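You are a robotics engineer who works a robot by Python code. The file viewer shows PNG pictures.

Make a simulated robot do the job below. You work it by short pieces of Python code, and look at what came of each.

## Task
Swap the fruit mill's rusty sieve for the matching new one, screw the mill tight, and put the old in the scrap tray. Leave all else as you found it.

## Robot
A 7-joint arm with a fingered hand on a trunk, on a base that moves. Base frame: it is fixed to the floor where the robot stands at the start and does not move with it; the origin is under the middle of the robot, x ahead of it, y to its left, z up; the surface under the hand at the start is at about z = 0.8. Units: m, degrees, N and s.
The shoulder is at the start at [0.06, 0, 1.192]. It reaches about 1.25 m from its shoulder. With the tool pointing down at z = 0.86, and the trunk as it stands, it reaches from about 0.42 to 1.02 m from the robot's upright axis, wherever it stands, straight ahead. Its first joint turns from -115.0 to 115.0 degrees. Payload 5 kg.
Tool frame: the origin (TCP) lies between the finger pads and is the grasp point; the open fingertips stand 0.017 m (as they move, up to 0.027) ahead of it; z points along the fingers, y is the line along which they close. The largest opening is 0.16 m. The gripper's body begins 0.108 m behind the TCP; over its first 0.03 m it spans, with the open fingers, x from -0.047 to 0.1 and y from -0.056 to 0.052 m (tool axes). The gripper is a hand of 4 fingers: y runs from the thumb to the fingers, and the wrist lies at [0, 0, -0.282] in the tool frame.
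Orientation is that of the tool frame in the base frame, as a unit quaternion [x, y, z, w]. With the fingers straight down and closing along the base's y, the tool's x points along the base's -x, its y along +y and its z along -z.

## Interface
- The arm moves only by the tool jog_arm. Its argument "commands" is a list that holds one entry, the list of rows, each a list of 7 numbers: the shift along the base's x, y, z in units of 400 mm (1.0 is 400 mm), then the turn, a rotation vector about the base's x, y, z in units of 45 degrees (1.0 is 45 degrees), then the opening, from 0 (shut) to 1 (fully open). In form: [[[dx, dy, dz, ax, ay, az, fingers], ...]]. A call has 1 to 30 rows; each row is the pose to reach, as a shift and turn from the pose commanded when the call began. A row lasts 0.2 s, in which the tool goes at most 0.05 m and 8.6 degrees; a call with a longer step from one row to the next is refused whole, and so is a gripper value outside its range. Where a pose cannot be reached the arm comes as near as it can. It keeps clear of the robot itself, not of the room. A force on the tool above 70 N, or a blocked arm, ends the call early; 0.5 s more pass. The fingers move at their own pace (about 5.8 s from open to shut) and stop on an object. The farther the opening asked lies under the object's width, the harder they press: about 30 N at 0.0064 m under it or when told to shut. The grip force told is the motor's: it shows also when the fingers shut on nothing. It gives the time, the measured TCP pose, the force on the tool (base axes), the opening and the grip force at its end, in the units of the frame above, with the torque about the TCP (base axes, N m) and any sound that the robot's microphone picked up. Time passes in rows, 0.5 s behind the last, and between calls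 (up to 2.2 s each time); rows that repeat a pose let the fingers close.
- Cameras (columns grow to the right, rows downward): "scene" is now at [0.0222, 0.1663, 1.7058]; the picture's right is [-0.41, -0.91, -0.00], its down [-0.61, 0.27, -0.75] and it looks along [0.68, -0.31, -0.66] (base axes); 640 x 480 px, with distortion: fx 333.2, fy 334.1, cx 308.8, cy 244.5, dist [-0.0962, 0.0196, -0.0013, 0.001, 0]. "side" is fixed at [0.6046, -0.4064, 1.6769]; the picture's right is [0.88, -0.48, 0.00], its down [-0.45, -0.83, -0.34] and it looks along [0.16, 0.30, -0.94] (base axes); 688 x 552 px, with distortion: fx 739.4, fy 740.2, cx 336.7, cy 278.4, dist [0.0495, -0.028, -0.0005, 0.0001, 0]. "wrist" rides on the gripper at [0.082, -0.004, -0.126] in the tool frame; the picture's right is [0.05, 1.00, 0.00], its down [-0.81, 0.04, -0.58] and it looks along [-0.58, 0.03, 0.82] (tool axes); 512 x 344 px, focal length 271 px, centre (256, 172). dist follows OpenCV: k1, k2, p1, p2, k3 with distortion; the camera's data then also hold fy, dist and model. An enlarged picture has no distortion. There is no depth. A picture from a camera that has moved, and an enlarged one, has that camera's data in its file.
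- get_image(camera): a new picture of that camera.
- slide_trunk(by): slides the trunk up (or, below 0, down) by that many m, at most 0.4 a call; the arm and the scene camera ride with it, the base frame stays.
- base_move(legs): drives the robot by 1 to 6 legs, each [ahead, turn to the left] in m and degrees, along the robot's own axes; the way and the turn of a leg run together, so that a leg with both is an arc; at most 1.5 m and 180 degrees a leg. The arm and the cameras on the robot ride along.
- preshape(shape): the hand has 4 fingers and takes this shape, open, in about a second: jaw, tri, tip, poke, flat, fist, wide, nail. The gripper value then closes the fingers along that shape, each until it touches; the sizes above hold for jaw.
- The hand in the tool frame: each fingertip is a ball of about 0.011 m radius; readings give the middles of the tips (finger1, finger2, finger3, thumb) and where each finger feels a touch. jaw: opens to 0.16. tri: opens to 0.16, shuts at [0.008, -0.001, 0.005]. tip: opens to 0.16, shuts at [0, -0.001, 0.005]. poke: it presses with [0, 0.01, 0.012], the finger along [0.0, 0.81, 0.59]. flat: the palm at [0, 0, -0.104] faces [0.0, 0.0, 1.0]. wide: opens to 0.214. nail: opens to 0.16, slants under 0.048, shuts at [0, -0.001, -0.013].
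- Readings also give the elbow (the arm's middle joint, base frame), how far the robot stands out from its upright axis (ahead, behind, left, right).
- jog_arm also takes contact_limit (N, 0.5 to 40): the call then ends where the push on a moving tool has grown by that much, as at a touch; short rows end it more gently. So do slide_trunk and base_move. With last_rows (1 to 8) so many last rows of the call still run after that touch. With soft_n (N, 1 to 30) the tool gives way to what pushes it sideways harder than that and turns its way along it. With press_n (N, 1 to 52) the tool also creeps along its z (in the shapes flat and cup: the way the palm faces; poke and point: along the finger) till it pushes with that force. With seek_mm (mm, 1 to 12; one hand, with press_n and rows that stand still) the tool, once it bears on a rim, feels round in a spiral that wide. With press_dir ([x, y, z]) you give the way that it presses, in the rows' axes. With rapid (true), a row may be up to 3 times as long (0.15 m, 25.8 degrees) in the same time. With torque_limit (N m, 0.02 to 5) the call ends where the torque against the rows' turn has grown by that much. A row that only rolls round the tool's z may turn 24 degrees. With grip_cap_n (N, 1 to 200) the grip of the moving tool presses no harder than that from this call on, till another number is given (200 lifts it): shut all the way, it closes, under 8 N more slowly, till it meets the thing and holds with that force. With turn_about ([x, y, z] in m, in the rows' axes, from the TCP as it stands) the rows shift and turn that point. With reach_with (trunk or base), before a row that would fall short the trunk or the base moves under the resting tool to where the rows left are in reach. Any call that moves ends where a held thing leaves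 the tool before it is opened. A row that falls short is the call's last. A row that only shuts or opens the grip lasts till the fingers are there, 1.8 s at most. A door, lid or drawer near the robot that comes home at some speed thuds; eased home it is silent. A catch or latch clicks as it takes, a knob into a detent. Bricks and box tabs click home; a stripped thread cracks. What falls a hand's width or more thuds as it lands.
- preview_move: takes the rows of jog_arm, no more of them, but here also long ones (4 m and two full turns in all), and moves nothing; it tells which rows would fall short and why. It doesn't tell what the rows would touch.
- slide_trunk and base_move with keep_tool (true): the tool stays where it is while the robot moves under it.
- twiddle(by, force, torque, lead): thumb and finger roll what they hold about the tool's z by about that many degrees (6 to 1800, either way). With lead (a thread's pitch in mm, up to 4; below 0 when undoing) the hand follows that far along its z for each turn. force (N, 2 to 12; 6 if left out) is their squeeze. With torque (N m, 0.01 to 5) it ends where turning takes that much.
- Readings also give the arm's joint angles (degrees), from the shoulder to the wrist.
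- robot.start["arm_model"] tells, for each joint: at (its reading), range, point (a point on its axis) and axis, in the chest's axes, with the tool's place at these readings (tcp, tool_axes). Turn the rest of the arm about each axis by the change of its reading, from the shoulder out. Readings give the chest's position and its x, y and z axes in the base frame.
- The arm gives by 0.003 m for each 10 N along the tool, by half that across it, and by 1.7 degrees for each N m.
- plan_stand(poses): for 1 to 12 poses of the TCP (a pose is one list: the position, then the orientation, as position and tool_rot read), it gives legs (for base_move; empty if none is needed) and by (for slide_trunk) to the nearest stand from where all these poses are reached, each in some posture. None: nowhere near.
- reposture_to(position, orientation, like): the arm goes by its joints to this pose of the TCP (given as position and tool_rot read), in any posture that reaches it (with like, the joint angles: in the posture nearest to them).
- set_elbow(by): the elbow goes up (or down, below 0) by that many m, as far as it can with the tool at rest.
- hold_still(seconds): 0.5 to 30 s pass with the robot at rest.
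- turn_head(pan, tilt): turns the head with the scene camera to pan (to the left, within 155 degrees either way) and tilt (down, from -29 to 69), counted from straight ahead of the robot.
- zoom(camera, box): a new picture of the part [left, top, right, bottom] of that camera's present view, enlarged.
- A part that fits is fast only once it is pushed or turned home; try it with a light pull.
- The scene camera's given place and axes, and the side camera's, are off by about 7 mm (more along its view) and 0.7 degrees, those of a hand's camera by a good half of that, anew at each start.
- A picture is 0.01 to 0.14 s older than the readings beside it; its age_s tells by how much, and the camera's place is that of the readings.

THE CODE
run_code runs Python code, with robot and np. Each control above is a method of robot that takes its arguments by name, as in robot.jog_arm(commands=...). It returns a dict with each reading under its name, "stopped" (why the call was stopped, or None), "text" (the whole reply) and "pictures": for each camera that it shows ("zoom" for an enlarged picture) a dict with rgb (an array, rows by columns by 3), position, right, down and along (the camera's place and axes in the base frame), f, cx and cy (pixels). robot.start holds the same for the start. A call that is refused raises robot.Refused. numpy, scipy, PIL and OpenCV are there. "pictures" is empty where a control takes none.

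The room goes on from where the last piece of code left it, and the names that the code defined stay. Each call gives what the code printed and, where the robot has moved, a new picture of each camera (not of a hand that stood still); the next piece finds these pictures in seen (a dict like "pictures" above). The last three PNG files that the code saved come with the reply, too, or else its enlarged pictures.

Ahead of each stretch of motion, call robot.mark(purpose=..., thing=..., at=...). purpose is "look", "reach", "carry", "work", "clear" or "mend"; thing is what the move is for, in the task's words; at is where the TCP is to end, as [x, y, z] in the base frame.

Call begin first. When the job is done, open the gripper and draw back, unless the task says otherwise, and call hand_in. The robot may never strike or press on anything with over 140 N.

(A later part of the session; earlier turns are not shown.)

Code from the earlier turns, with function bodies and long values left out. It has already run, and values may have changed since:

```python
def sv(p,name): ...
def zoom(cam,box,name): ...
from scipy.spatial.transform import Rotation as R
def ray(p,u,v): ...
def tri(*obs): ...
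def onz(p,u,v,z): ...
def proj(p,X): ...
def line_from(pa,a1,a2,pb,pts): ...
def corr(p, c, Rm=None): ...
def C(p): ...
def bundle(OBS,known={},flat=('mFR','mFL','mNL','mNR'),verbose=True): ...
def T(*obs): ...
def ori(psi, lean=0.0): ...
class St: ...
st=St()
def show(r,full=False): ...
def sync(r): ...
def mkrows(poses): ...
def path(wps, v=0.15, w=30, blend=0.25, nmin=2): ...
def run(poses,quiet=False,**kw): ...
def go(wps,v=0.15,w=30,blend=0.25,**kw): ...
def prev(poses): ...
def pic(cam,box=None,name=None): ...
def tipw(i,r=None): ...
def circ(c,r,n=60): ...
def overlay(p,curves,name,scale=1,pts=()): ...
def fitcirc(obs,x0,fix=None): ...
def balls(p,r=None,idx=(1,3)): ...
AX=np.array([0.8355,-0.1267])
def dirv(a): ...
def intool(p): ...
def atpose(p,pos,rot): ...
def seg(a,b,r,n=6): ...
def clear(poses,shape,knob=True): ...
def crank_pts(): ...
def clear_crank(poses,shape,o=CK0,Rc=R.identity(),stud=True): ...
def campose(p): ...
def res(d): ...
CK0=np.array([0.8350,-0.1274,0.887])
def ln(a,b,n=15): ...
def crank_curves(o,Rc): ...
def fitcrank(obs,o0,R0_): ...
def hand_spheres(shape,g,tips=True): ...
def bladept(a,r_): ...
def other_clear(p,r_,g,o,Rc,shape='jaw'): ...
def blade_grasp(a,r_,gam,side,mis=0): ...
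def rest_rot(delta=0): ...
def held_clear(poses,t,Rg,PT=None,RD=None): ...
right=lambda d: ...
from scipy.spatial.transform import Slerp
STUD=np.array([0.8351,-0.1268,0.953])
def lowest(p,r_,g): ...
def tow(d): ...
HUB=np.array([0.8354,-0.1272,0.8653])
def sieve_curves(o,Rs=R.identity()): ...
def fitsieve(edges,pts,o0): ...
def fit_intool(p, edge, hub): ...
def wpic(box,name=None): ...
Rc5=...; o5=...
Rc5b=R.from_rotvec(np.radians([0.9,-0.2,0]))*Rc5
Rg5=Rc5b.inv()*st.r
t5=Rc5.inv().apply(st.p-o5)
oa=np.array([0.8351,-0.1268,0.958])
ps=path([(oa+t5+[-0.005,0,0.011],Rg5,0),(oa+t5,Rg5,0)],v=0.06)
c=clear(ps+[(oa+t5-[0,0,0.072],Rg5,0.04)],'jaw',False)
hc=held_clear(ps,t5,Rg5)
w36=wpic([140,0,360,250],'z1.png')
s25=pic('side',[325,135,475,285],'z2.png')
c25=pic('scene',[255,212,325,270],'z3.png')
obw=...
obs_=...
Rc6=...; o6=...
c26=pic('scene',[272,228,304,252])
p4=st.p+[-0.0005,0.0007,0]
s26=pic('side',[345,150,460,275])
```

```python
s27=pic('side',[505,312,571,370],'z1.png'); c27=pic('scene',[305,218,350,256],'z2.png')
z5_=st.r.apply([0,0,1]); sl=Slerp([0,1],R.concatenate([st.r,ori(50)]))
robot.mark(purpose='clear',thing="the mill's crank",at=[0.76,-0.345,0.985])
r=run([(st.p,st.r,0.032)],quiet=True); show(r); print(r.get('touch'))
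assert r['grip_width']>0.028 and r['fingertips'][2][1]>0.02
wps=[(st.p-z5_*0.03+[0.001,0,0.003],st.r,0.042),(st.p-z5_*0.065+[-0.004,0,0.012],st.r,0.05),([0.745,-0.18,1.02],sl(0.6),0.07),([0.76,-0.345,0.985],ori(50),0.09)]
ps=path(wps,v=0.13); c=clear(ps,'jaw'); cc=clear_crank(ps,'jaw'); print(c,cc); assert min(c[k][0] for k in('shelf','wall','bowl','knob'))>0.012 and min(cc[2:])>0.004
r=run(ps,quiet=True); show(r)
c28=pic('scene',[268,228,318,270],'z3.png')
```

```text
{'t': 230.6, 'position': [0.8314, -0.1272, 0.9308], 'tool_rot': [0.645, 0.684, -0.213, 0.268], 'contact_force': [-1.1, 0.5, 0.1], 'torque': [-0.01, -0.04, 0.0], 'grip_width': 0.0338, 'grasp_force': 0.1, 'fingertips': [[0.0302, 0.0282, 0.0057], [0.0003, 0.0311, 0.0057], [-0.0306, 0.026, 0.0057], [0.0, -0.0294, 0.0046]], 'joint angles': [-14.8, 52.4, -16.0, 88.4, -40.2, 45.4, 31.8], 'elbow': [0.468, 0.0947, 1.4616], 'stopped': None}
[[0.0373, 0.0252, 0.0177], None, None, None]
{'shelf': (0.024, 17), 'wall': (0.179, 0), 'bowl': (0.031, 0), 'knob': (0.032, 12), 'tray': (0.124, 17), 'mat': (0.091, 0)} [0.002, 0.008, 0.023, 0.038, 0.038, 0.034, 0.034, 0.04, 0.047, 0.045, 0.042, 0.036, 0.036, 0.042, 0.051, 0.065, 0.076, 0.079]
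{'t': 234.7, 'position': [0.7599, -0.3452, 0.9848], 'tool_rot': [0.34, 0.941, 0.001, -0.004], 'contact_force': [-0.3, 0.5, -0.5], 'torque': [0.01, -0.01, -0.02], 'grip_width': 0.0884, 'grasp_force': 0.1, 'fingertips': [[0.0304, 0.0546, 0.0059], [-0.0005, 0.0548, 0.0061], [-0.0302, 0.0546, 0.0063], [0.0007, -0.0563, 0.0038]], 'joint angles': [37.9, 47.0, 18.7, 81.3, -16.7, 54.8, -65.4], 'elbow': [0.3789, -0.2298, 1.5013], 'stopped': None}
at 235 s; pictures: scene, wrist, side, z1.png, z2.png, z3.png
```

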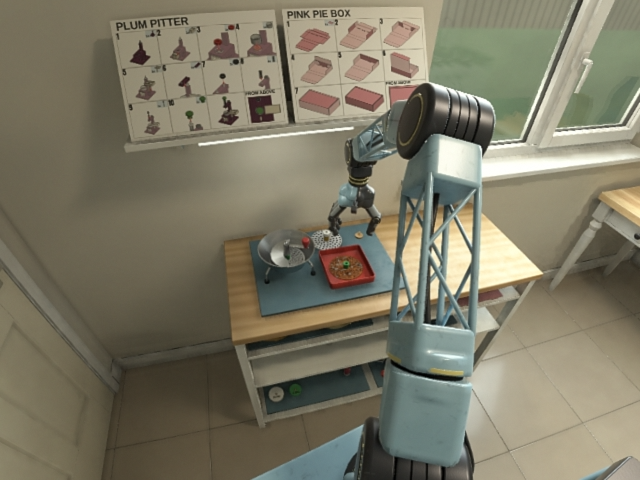

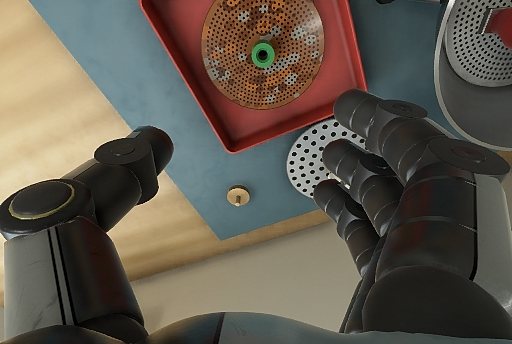

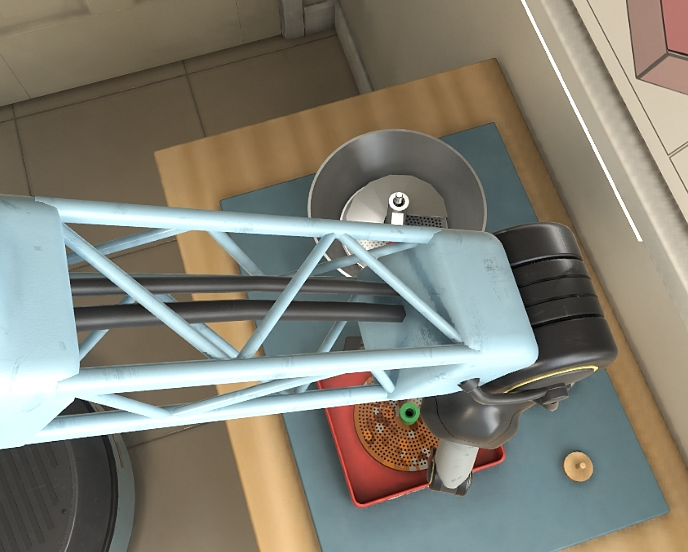

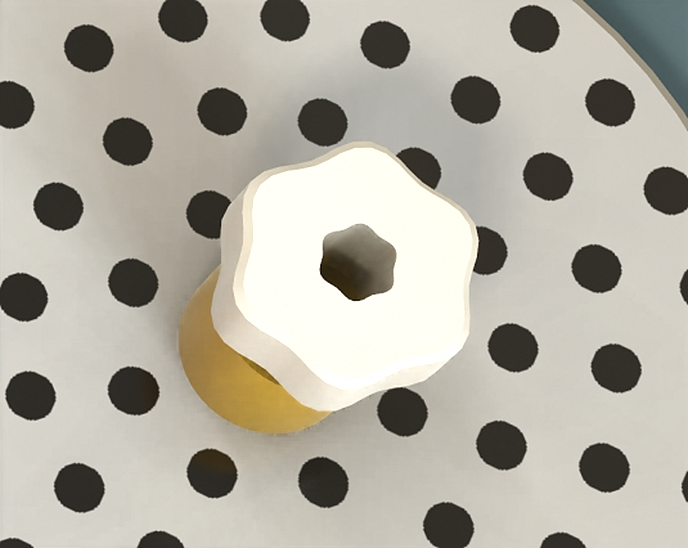

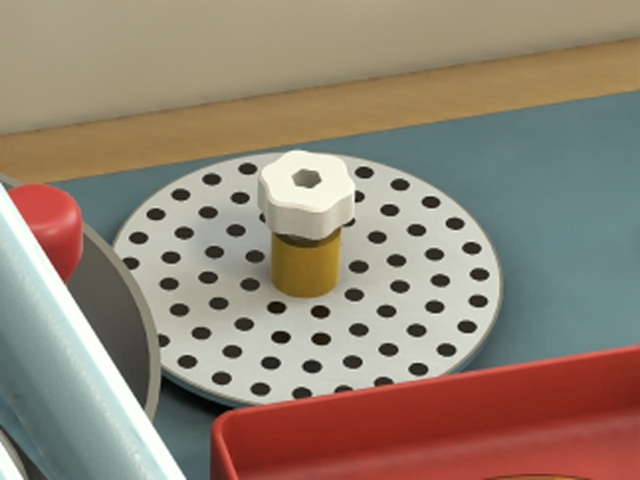

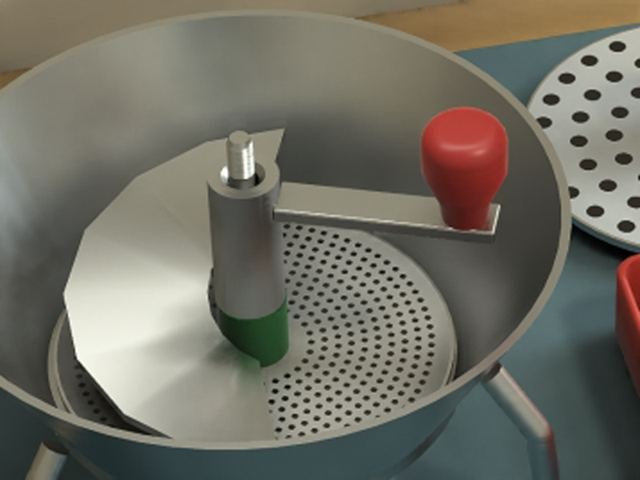

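```python
NP,e=T((s27,358,262),(c27,307,178)); print(NP,e)
for q in [(362,143),(476,225),(463,345),(345,390),(235,300),(250,180)]:
    d=onz(C(s27),*q,NP[2])-NP; print(round(np.degrees(np.arctan2(d[1],d[0]))),round(np.hypot(*d[:2]),4))
KN_=onz(C(c28),464,129,0.9625); print(KN_,np.degrees(np.arctan2(KN_[1]-AX[1],KN_[0]-AX[0])),proj(C(c28),STUD),proj(C(c28),[0.8347,-0.1277,0.9374]))
import inspect
KNOB=KN_[:2]
_clear=clear
def clear(poses,shape,knob=True):
    out=_clear(poses,shape,False)
    if knob:
        out['knob']=min((round(float(np.hypot(max(np.hypot(*((p+r_.apply(c))[:2]-KNOB))-0.0135,0),max((p+r_.apply(c))[2]-0.9625,0.925-(p+r_.apply(c))[2],0))-a),3),i) for i,(p,r_,g) in enumerate(poses) for c,a in hand_spheres(shape,max(g,0.022)))
    return out
for psi in (30,35,90,95): print(psi,clear([(NP,ori(psi),0.04)],'tip'))
for psi in range(-180,180,30): print(psi,clear([(np.r_[AX,0.956],ori(psi),0.03)],'tip')['knob'],end='; ')
```

```text
[ 0.9114 -0.3257  0.8613] [0.0001, 0.0001]
54 0.0148
-12 0.0153
-71 0.0155
-130 0.0161
169 0.016
111 0.0158
[ 0.79993966 -0.18494802  0.9625    ] -121.40401293631356 [239.13357637 136.30933317] [244.77089337 175.13475094]
30 {'shelf': (0.078, 0), 'wall': (-0.007, 0), 'bowl': (0.056, 0), 'tray': (0.043, 0), 'mat': (0.033, 0), 'knob': (0.065, 0)}
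35 {'shelf': (0.078, 0), 'wall': (-0.001, 0), 'bowl': (0.057, 0), 'tray': (0.045, 0), 'mat': (0.033, 0), 'knob': (0.064, 0)}
90 {'shelf': (0.078, 0), 'wall': (0.065, 0), 'bowl': (0.001, 0), 'tray': (0.023, 0), 'mat': (0.033, 0), 'knob': (0.067, 0)}
95 {'shelf': (0.078, 0), 'wall': (0.065, 0), 'bowl': (-0.001, 0), 'tray': (0.019, 0), 'mat': (0.033, 0), 'knob': (0.061, 0)}
-180 (0.032, 0); -150 (0.003, 0); -120 (0.003, 0); -90 (0.005, 0); -60 (0.035, 0); -30 (0.047, 0); 0 (0.031, 0); 30 (0.014, 0); 60 (0.006, 0); 90 (0.015, 0); 120 (0.033, 0); 150 (0.047, 0);
at 235 s; pictures: none, as the robot has not moved
```

```python
PSN=73; pn=NP-[0,0,0.0015]+0.001*dirv(PSN)
st.g=0.16
wps=[([0.835,-0.395,0.93],ori(62),0.07),(pn+[-0.003,-0.008,0.035],ori(PSN-5),0.055),(pn+[0,0,0.015],ori(PSN-1),0.045),(pn,ori(PSN),0.04)]
ps=path(wps,v=0.065); ps=[(p,r_,max(0.04,0.16-0.0056*(i+1))) for i,(p,r_,g) in enumerate(ps)]; c=clear(ps,'tip'); print(len(ps),c)
assert min(v[0] for v in c.values())>0.009
ps=[(p,r_,0.04) for p,r_,g in ps]
robot.mark(purpose='reach',thing="the mill's nut",at=[float(x) for x in pn])
r=robot.preshape(shape='tip'); st.last=r
r=run(ps)
w38=wpic([170,100,330,210],'z1.png'); c29=pic('scene',[300,210,360,260]); overlay(c29,balls(c29),'z2.png',2)
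```

```text
22 {'shelf': (0.023, 1), 'wall': (0.056, 17), 'bowl': (0.01, 18), 'tray': (0.045, 21), 'mat': (0.032, 21), 'knob': (0.038, 0)}
t: 240.5
position: [0.9107, -0.3229, 0.858]
tool_rot: [0.147, 0.989, -0.001, -0.002]
contact_force: [0.8, 0.9, 0.4]
torque: [-0.04, 0.01, -0.01]
grip_width: 0.041
grasp_force: 0.0
shape: tip
fingertips: [[0.0305, 0.1248, -0.0135], [0.0002, 0.03, 0.006], [-0.0304, 0.1176, -0.0086], [0.0002, -0.0331, 0.004]]
joint angles: [28.9, 71.7, 21.6, 47.8, -23.1, 64.0, -84.1]
elbow: [0.4951, -0.2233, 1.3088]
joints allow a turn about the tool's z of: [280.0, -100.0]
trunk travel left (down, up): [-0.546, 0.444]
robot x, y, heading: [-0.0004, 0.0011, -0.2]
stands out: [0.99, 0.31, 0.35, 0.408]
chest position: [-0.0001, -0.0005, 1.1915]
chest axes: [[1.0, 0.0, -0.0002], [0.0, 1.0, 0.0001], [0.0002, -0.0001, 1.0]]
head pan, tilt: [-24.1, 41.6]
at 240 s; pictures: scene, wrist, side, z1.png, z2.png
```

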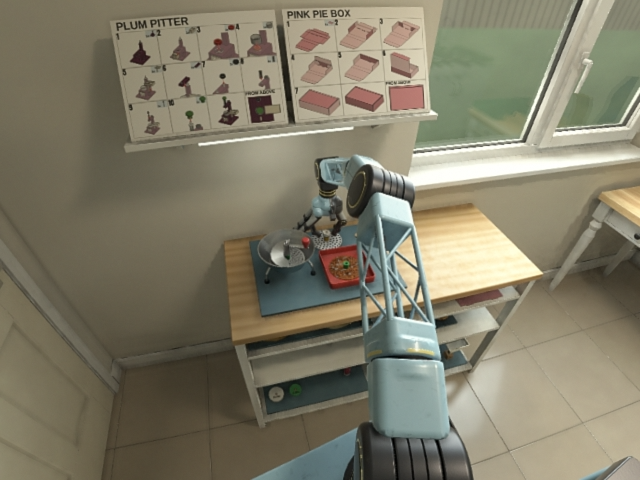

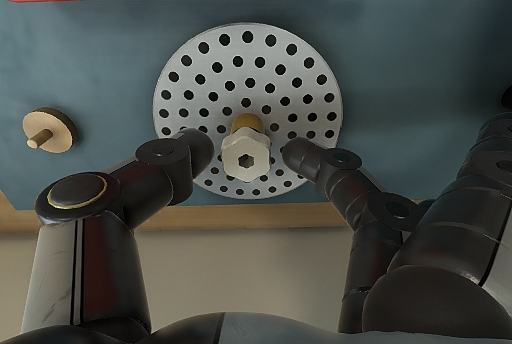

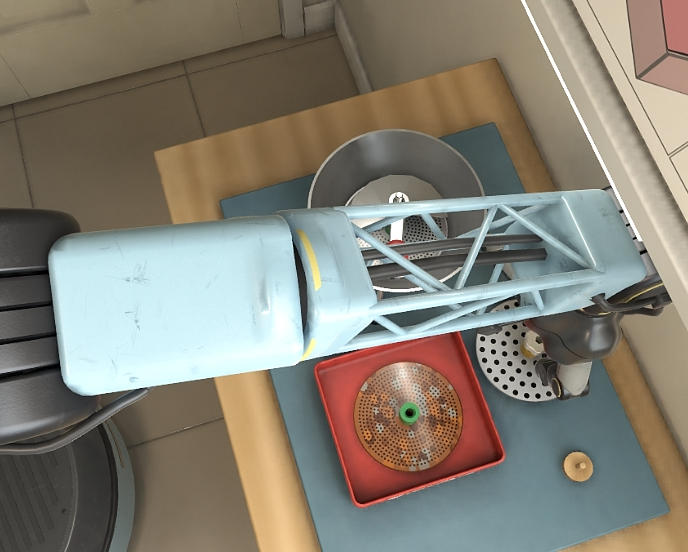

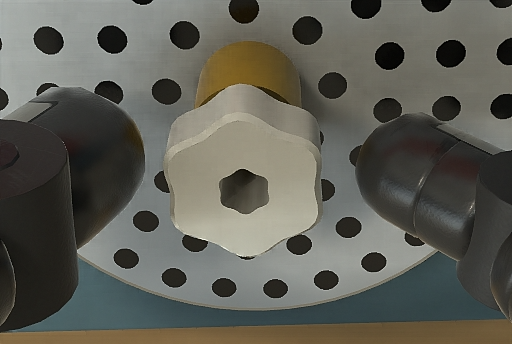

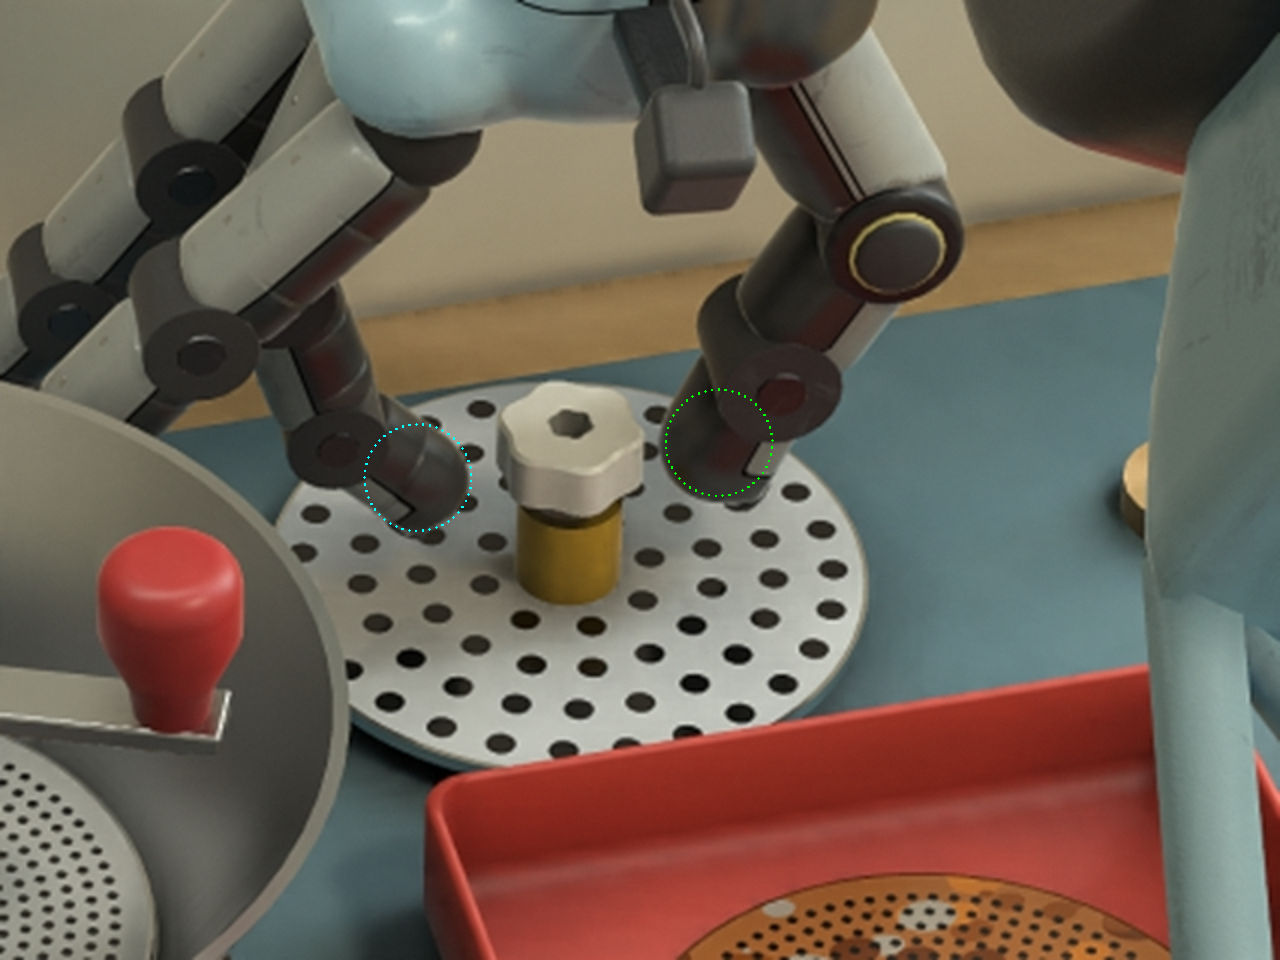

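```python
pn2=st.p-0.0018*dirv(PSN)-0.0006*dirv(PSN+90)+[0,0,0.0013]
r=run([(pn2,st.r,0.034),(pn2,st.r,0),(pn2,st.r,0)],grip_cap_n=7)
w39=wpic([170,100,330,210],'z1.png')
assert 0.02<r['grip_width']<0.032 and r['grasp_force']>5
NB=np.array([0.0003,-0.0013,0.018]); RT=ori(160)
pa=STUD+[0,0,0.004]-RT.apply(NB)
wps=[(st.p+[-0.002,-0.008,0.025],ori(PSN-2),0),([0.825,-0.39,0.94],ori(78),0),([0.74,-0.31,0.997],ori(112),0),([0.765,-0.125,1.0],ori(153),0),(pa+[-0.025,0.002,0.008],RT,0),(pa,RT,0)]
ps=path(wps,v=0.11,w=36); c=clear(ps,'tip'); print(len(ps),c)
assert min(v[0] for v in c.values())>0.008
robot.mark(purpose='carry',thing="the mill's nut",at=[float(pa[0]),float(pa[1]),0.961])
r=run(ps)
w40=wpic([170,60,330,210],'z1.png'); s28=pic('side',[365,160,440,230],'z2.png')
```

```text
t: 242.4
position: [0.9114, -0.3251, 0.8605]
tool_rot: [0.149, 0.989, -0.002, -0.002]
contact_force: [-0.2, 0.1, 0.1]
mean force: [0.01, -0.04, -0.12]
torque: [0.01, 0.0, 0.0]
grip_width: 0.0257
grasp_force: 6.7
shape: tip
fingertips: [[0.0303, 0.1095, -0.0034], [0.0003, 0.0219, 0.0061], [-0.0297, 0.1082, -0.0032], [0.0003, -0.0246, 0.0045]]
touch: [-, [0.0024, 0.0134, 0.006], -, [-0.0014, -0.0142, 0.0034]]
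joint angles: [29.0, 71.8, 21.6, 47.4, -23.1, 64.2, -84.3]
elbow: [0.4929, -0.2194, 1.3094]
joints allow a turn about the tool's z of: [280.0, -100.0]
trunk travel left (down, up): [-0.546, 0.444]
robot x, y, heading: [-0.0004, 0.0011, -0.2]
stands out: [0.987, 0.31, 0.35, 0.406]
chest position: [-0.0001, -0.0005, 1.1915]
chest axes: [[1.0, 0.0, -0.0002], [0.0, 1.0, 0.0001], [0.0002, -0.0001, 1.0]]
head pan, tilt: [-24.1, 41.6]
27 {'shelf': (0.017, 26), 'wall': (0.061, 1), 'bowl': (0.0, 3), 'tray': (0.047, 0), 'mat': (0.037, 0), 'knob': (0.018, 10)}
Traceback (most recent call last):
  File "code72", line 10, in <module>
    assert min(v[0] for v in c.values())>0.008
           ^^^^^^^^^^^^^^^^^^^^^^^^^^^^^^^^^^^
AssertionError
at 242 s; pictures: scene, wrist, side, z1.png
```

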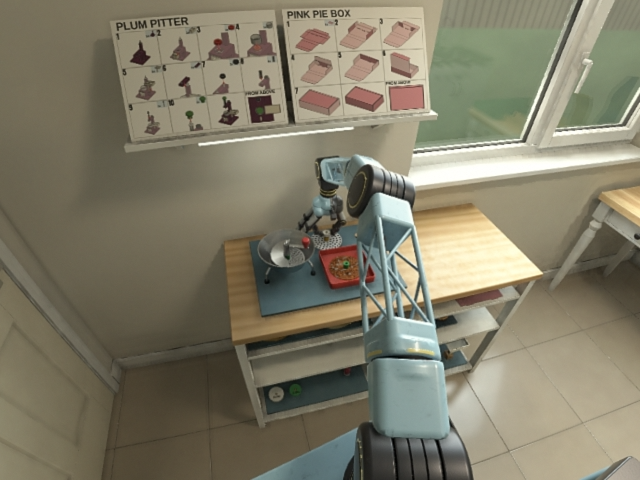

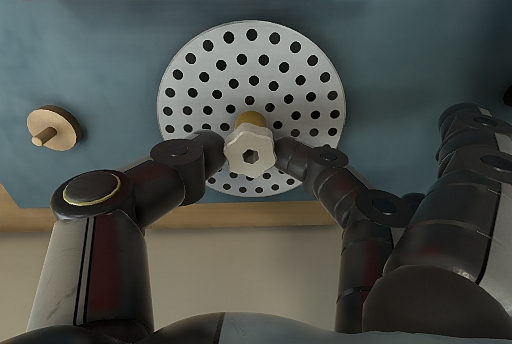

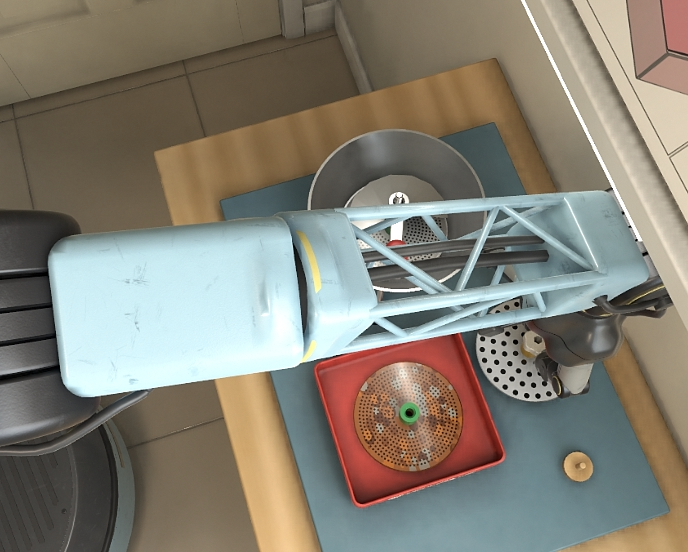

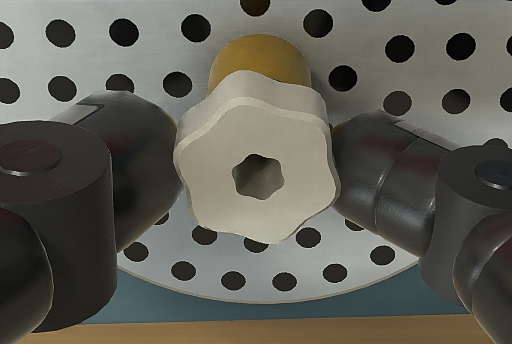

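```python
wps=[(st.p+[0,0,0.008],st.r,0),(st.p+[-0.01,-0.04,0.035],ori(PSN),0),([0.82,-0.395,0.945],ori(82),0),([0.74,-0.31,0.997],ori(112),0),([0.765,-0.125,1.0],ori(153),0),(pa+[-0.025,0.002,0.008],RT,0),(pa,RT,0)]
ps=path(wps,v=0.11,w=36); c=clear(ps,'tip'); print(len(ps),c)
assert min(v[0] for v in c.values())>0.008
robot.mark(purpose='carry',thing="the mill's nut",at=[float(pa[0]),float(pa[1]),0.961])
r=run(ps)
w40=wpic([170,60,330,210],'z1.png'); s28=pic('side',[365,160,440,230],'z2.png')
```

```text
28 {'shelf': (0.017, 27), 'wall': (0.063, 0), 'bowl': (0.013, 1), 'tray': (0.047, 0), 'mat': (0.037, 0), 'knob': (0.021, 20)}
t: 248.5
position: [0.8353, -0.1236, 0.9731]
tool_rot: [-0.574, 0.819, 0.0, 0.002]
contact_force: [-0.1, -0.5, -0.8]
torque: [0.0, -0.01, 0.0]
grip_width: 0.0257
grasp_force: 6.9
shape: tip
fingertips: [[0.0301, 0.0937, 0.0055], [0.0003, 0.0219, 0.0061], [-0.0299, 0.0942, 0.004], [0.0003, -0.0246, 0.0045]]
touch: [-, [0.0019, 0.0141, 0.0062], -, [-0.001, -0.0132, 0.0048]]
joint angles: [34.2, 54.1, 42.5, 81.1, -39.1, 59.8, -144.0]
elbow: [0.4265, -0.2146, 1.4533]
joints allow a turn about the tool's z of: [360.0, -40.0]
trunk travel left (down, up): [-0.546, 0.444]
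robot x, y, heading: [-0.0004, 0.0011, -0.2]
stands out: [0.914, 0.31, 0.35, 0.35]
chest position: [-0.0002, -0.0004, 1.1915]
chest axes: [[1.0, 0.0, -0.0001], [0.0, 1.0, 0.0], [0.0001, 0.0, 1.0]]
head pan, tilt: [-24.1, 41.6]
at 248 s; pictures: scene, wrist, side, z1.png, z2.png
```

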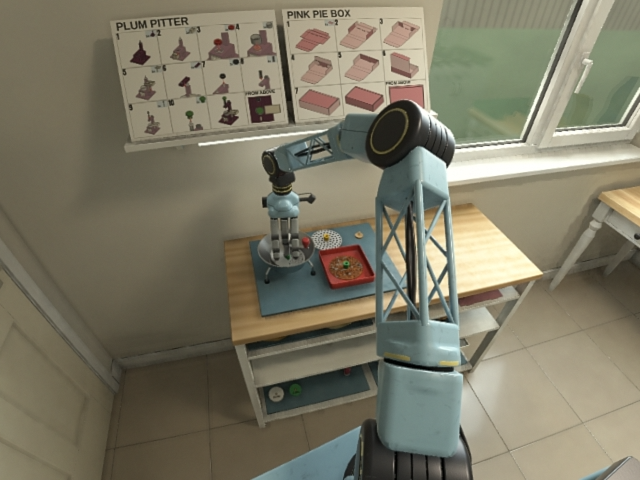

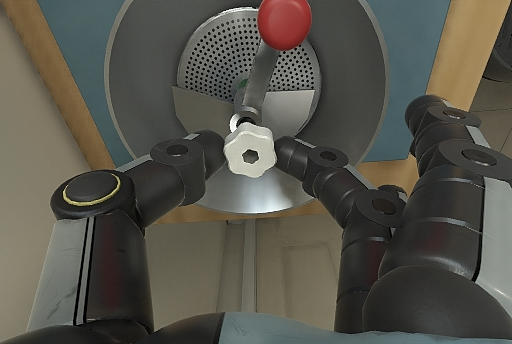

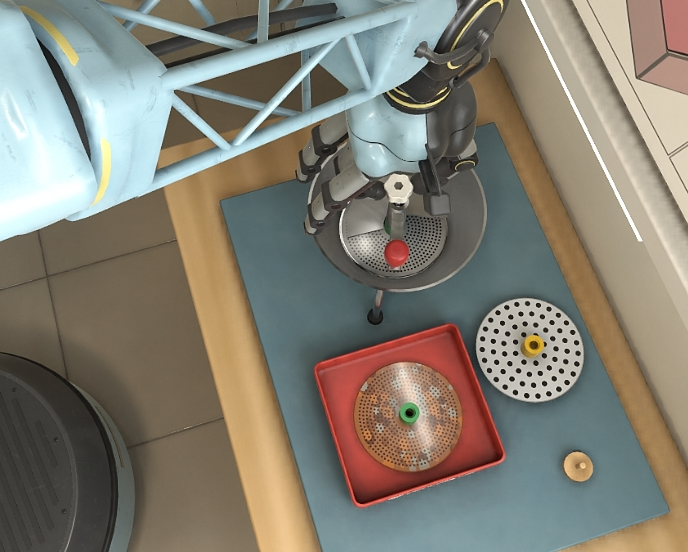

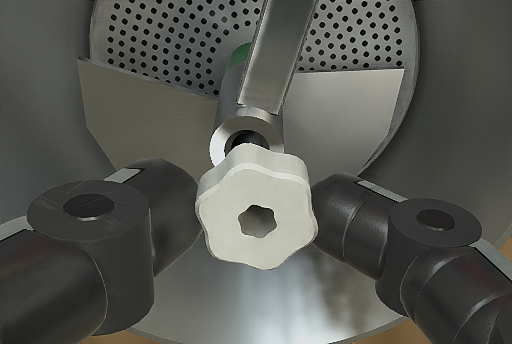

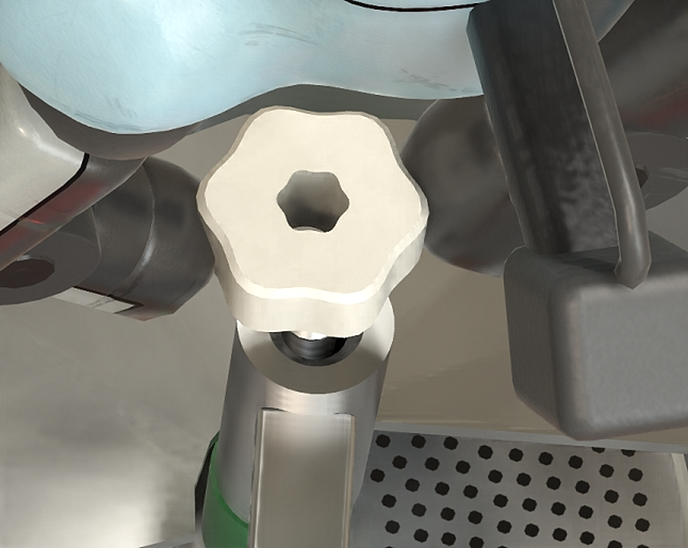

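```python
print(st.p,campose(w40)[0],T((s28,313,201),(w40,257.5,221)))
TT=onz(C(s28),316,323,0.9374); print('tube top side',TT,'wrist',onz(C(w40),246,146,0.9374))
for z in (0.973,0.975,0.977): print(onz(C(s28),313,201,z).round(4),onz(C(w40),257.5,221,z).round(4))
overlay(w40,[circ(TT,0.011),circ(TT,0.0065),circ(HUB,0.063,150),circ([*AX,0.92],0.1,200)],'z1.png',2)
overlay(s28,[circ(TT,0.011),circ(STUD,0.003),circ(STUD+[0,0,0.022],0.0155)],'z2.png',2)
c30=pic('scene',[270,226,304,254]); overlay(c30,[circ(STUD,0.003),circ(STUD+[0,0,0.022],0.0155)]+balls(c30,idx=(0,1,2)),'z3.png',2)
```

```text
[ 0.83398101 -0.12607347  0.975     ] [ 0.8343961  -0.12473809  0.97388945] (array([ 0.8361, -0.1221,  0.9667]), [0.0007, 0.0007])
tube top side [ 0.83570993 -0.12772704  0.9374    ] wrist [ 0.83815416 -0.12998827  0.9374    ]
[ 0.8335 -0.125   0.973 ] [ 0.8354 -0.1254  0.973 ]
[ 0.8328 -0.1258  0.975 ] [ 0.835  -0.1266  0.975 ]
[ 0.8322 -0.1266  0.977 ] [ 0.8346 -0.1278  0.977 ]
at 248 s; pictures: z1.png, z2.png, z3.png
```

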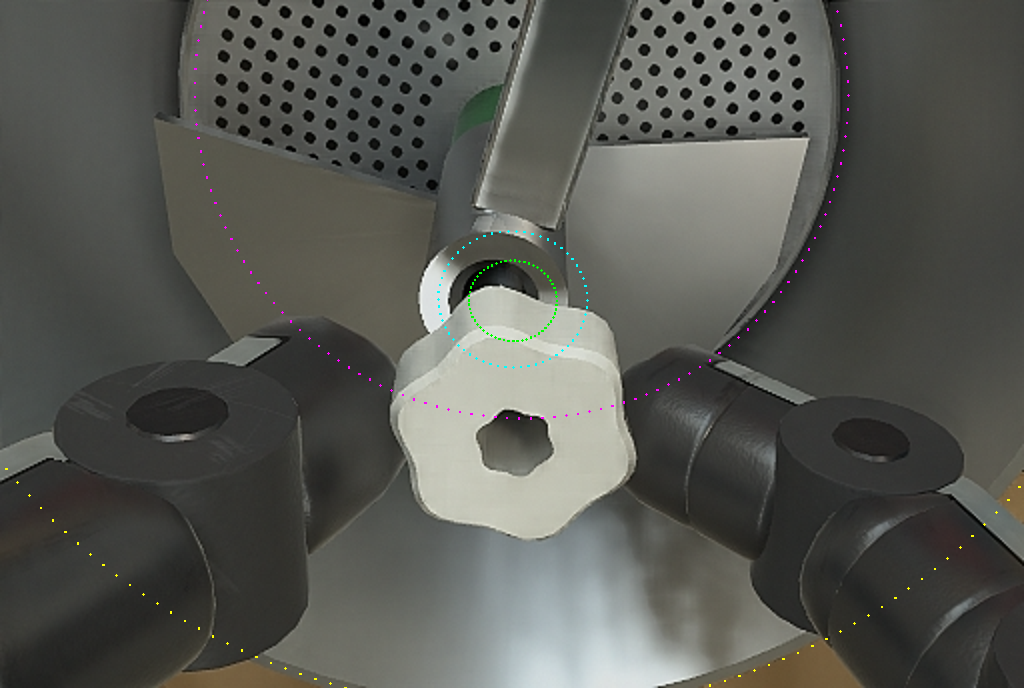

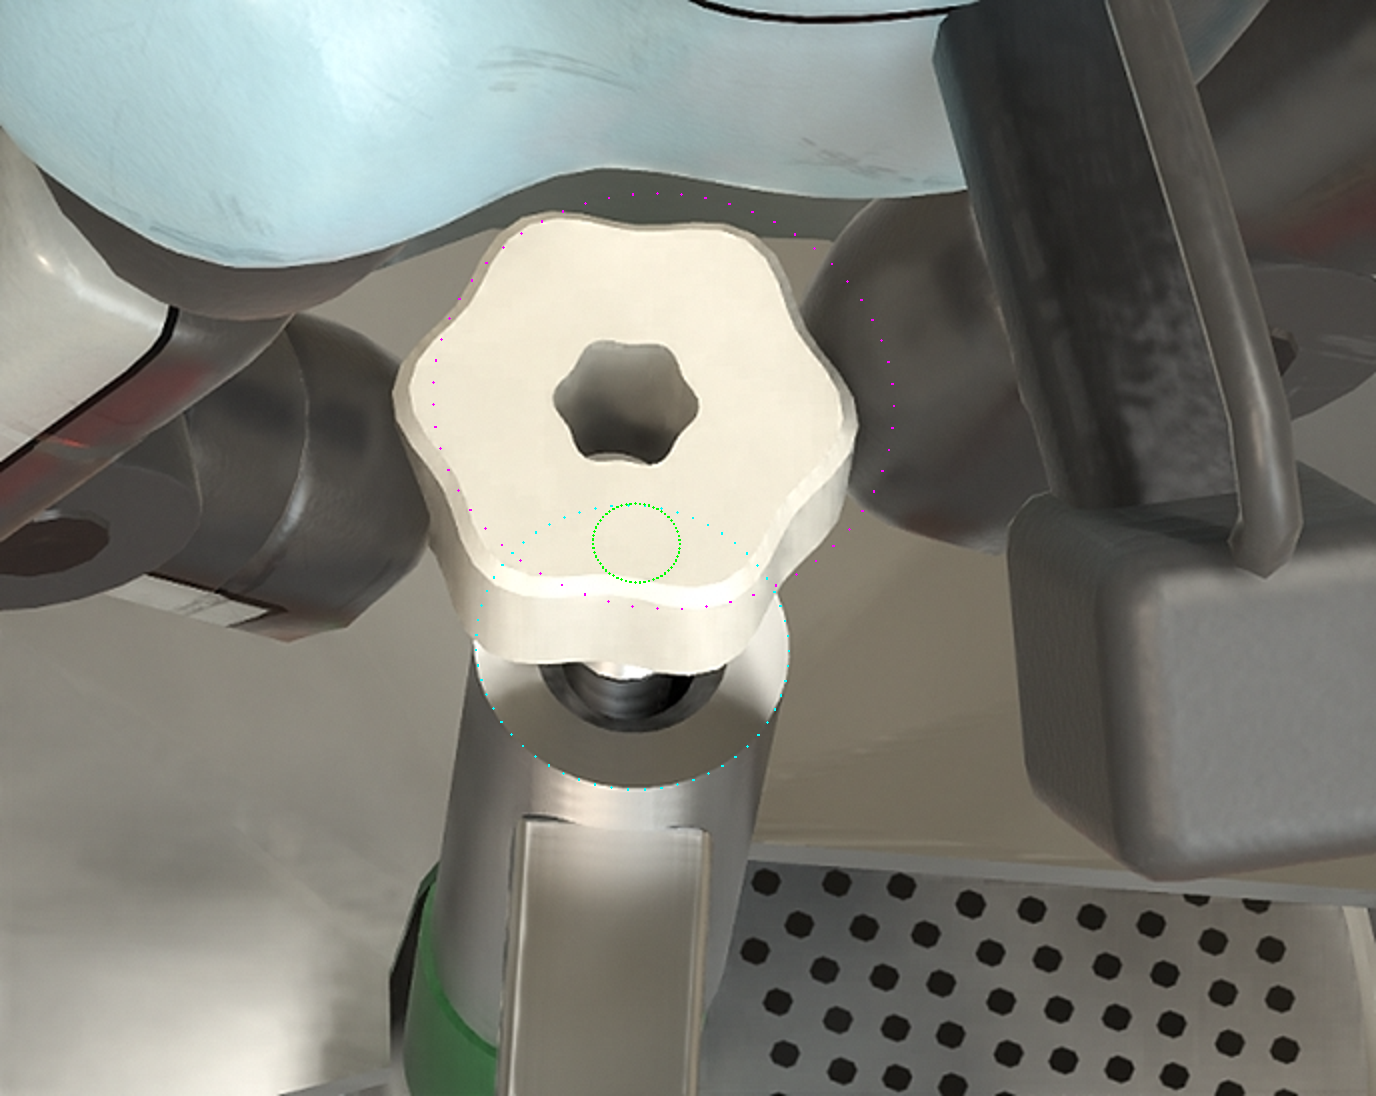

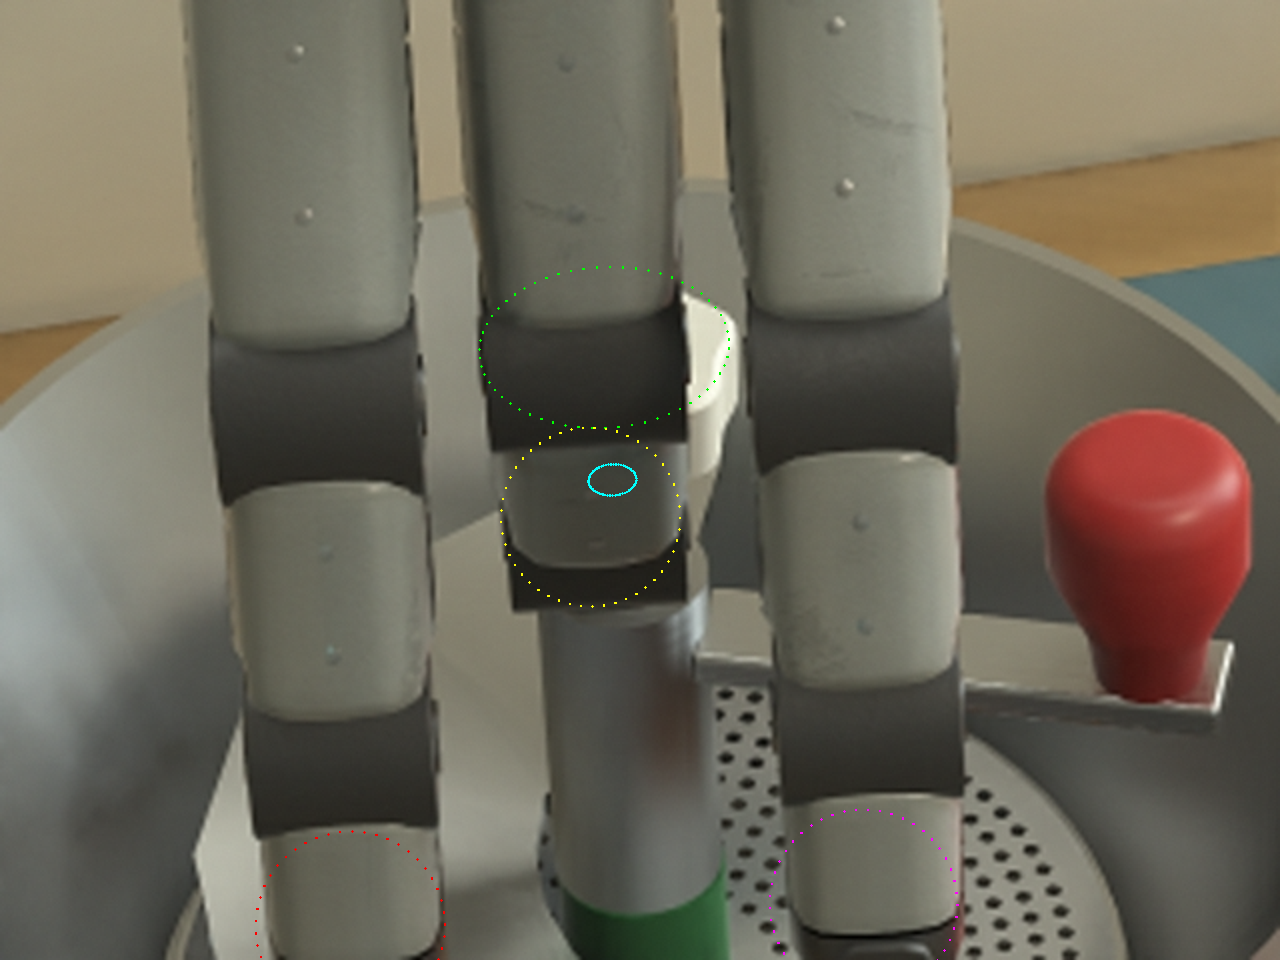

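```python
p5=st.p+[0.0027,-0.0002,0]
r=go([(p5-[0,0,0.001],RT,0),(p5-[0,0,0.0165],RT,0)],v=0.012,contact_limit=4)
w41=wpic([170,100,330,210],'z1.png'); s29=pic('side',[355,170,450,275]); overlay(s29,[circ(STUD,0.003),circ([*STUD[:2],0.9626],0.0155)],'z2.png',2)
```

```text
t: 251.1
position: [0.836, -0.1258, 0.9571]
tool_rot: [-0.574, 0.819, -0.001, 0.003]
contact_force: [-0.6, 1.0, 0.0]
torque: [0.04, 0.04, -0.04]
grip_width: 0.0256
grasp_force: 7.1
shape: tip
fingertips: [[0.0301, 0.0937, 0.0055], [0.0003, 0.0219, 0.0061], [-0.0299, 0.0942, 0.004], [0.0001, -0.0246, 0.0027]]
touch: [-, [0.0013, 0.0144, 0.0065], -, [-0.0006, -0.0139, 0.0034]]
joint angles: [33.8, 55.3, 41.8, 81.0, -39.7, 58.7, -143.8]
elbow: [0.4313, -0.2143, 1.4489]
joints allow a turn about the tool's z of: [360.0, -40.0]
trunk travel left (down, up): [-0.546, 0.444]
robot x, y, heading: [-0.0004, 0.0011, -0.2]
stands out: [0.916, 0.31, 0.35, 0.35]
chest position: [-0.0002, -0.0004, 1.1914]
chest axes: [[1.0, -0.0001, -0.0001], [0.0001, 1.0, 0.0], [0.0001, 0.0, 1.0]]
head pan, tilt: [-24.1, 41.6]
at 251 s; pictures: scene, wrist, side, z1.png, z2.png
```

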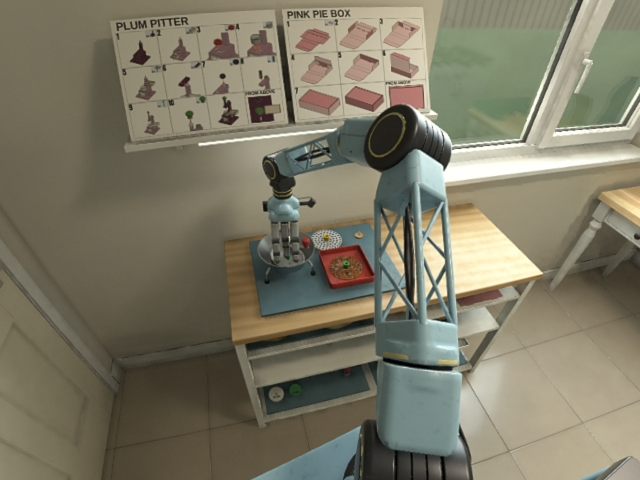

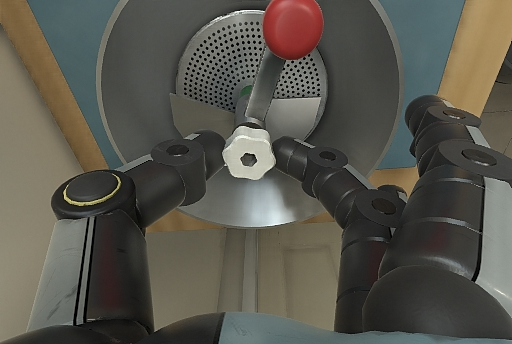

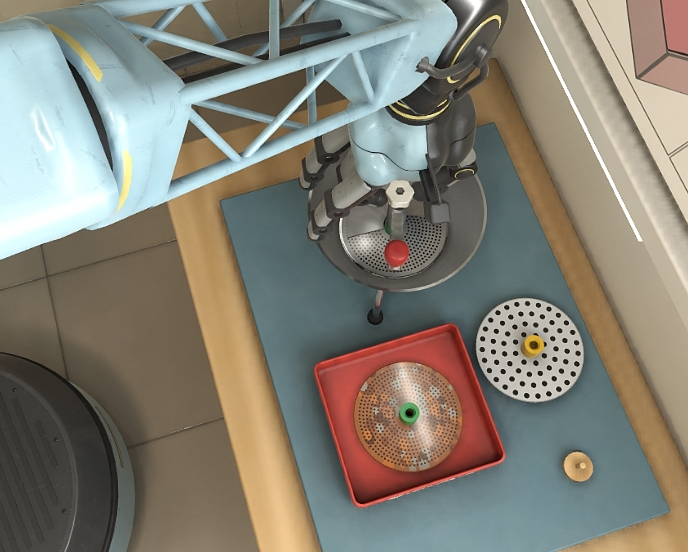

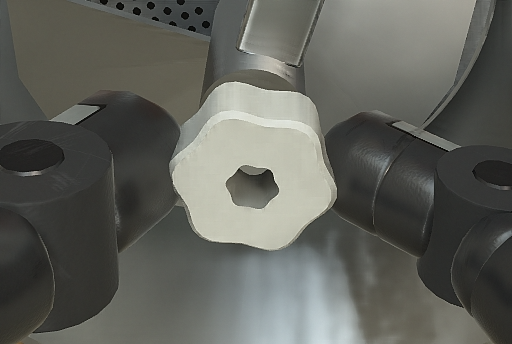

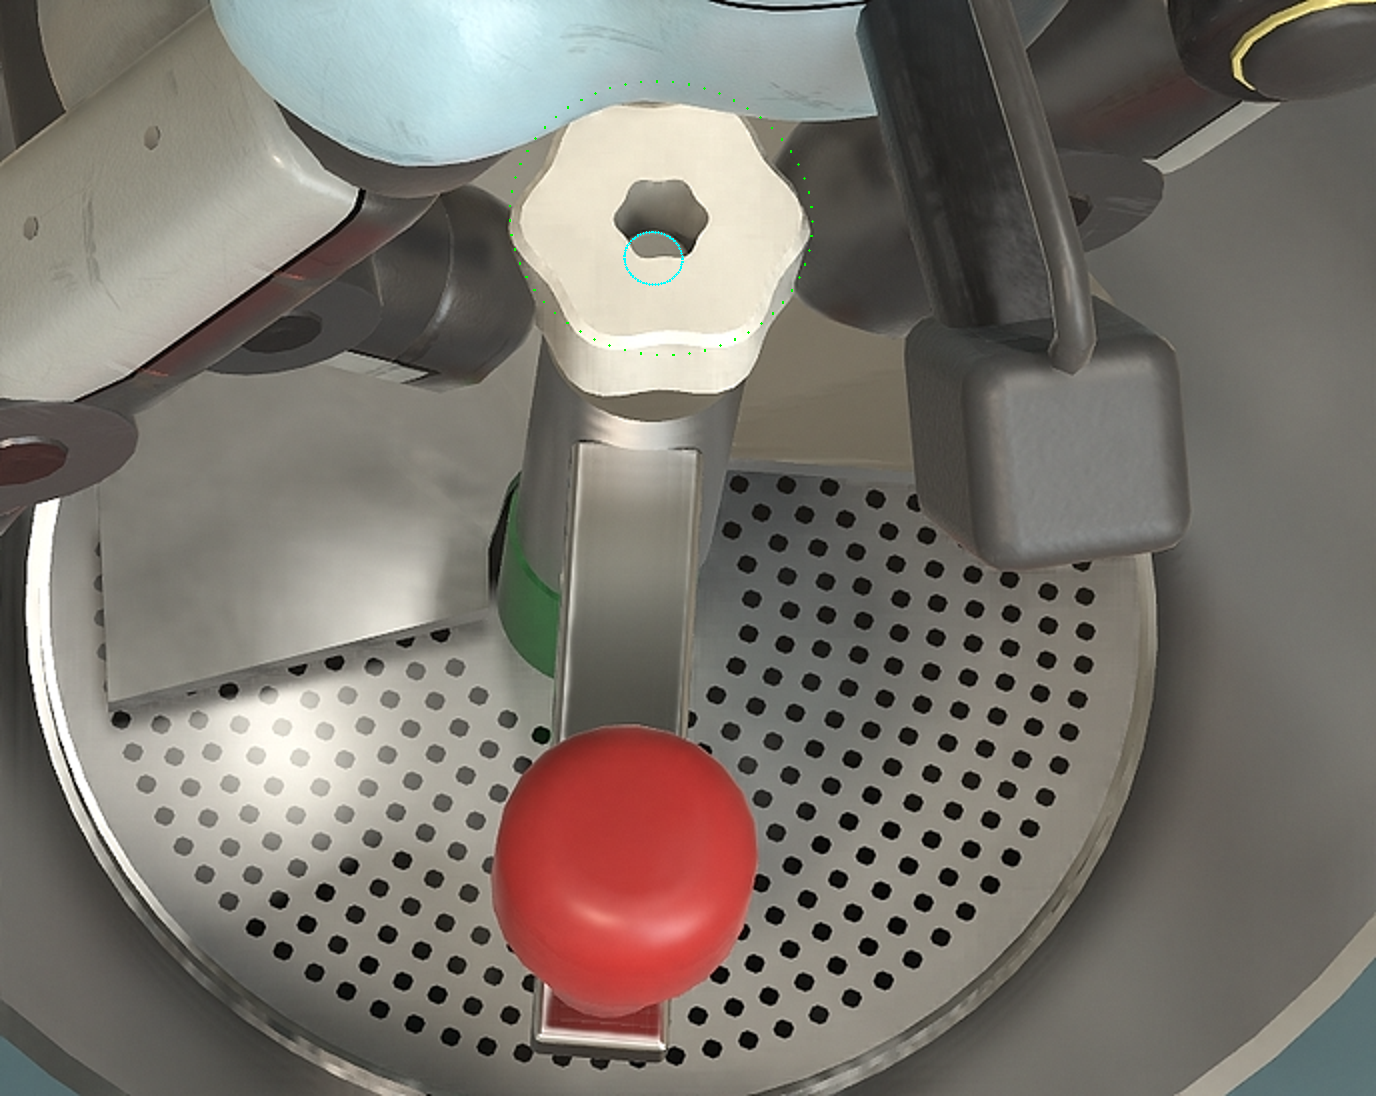

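```python
robot.mark(purpose='work',thing="the mill's nut (screw tight)",at=[0.836,-0.126,0.954])
r=robot.twiddle(by=1800,force=8,torque=0.3,lead=1.1); sync(r); show(r,True)
w42=pic('wrist',[170,100,330,210],'z1.png'); s30=pic('side',[355,170,450,275],'z2.png'); c31=pic('scene',[268,228,318,270],'z3.png')
```

```text
t: 310.3
position: [0.8372, -0.1262, 0.9536]
tool_rot: [0.862, -0.507, -0.006, -0.003]
contact_force: [0.0, -1.0, -0.2]
mean force: [-0.19, -0.45, -0.56]
torque: [0.01, 0.0, 0.02]
grip_width: 0.0343
grasp_force: 0.1
shape: tip
fingertips: [[0.0304, 0.1203, -0.0113], [-0.0001, 0.0277, 0.0058], [-0.0307, 0.1205, -0.0128], [-0.0004, -0.0296, 0.0042]]
joint angles: [-9.8, 52.8, -32.2, 80.1, 31.1, 56.6, 121.4]
elbow: [0.4743, 0.0494, 1.4639]
trunk travel left (down, up): [-0.546, 0.444]
robot x, y, heading: [-0.0004, 0.0011, -0.2]
stands out: [0.917, 0.31, 0.35, 0.35]
chest position: [-0.0001, -0.0003, 1.1915]
chest axes: [[1.0, 0.0, -0.0001], [0.0, 1.0, -0.0001], [0.0001, 0.0001, 1.0]]
head pan, tilt: [-24.1, 41.6]
fingers rolled: 1210.0
strokes: 7
at 310 s; pictures: scene, wrist, side, z1.png, z2.png, z3.png
```

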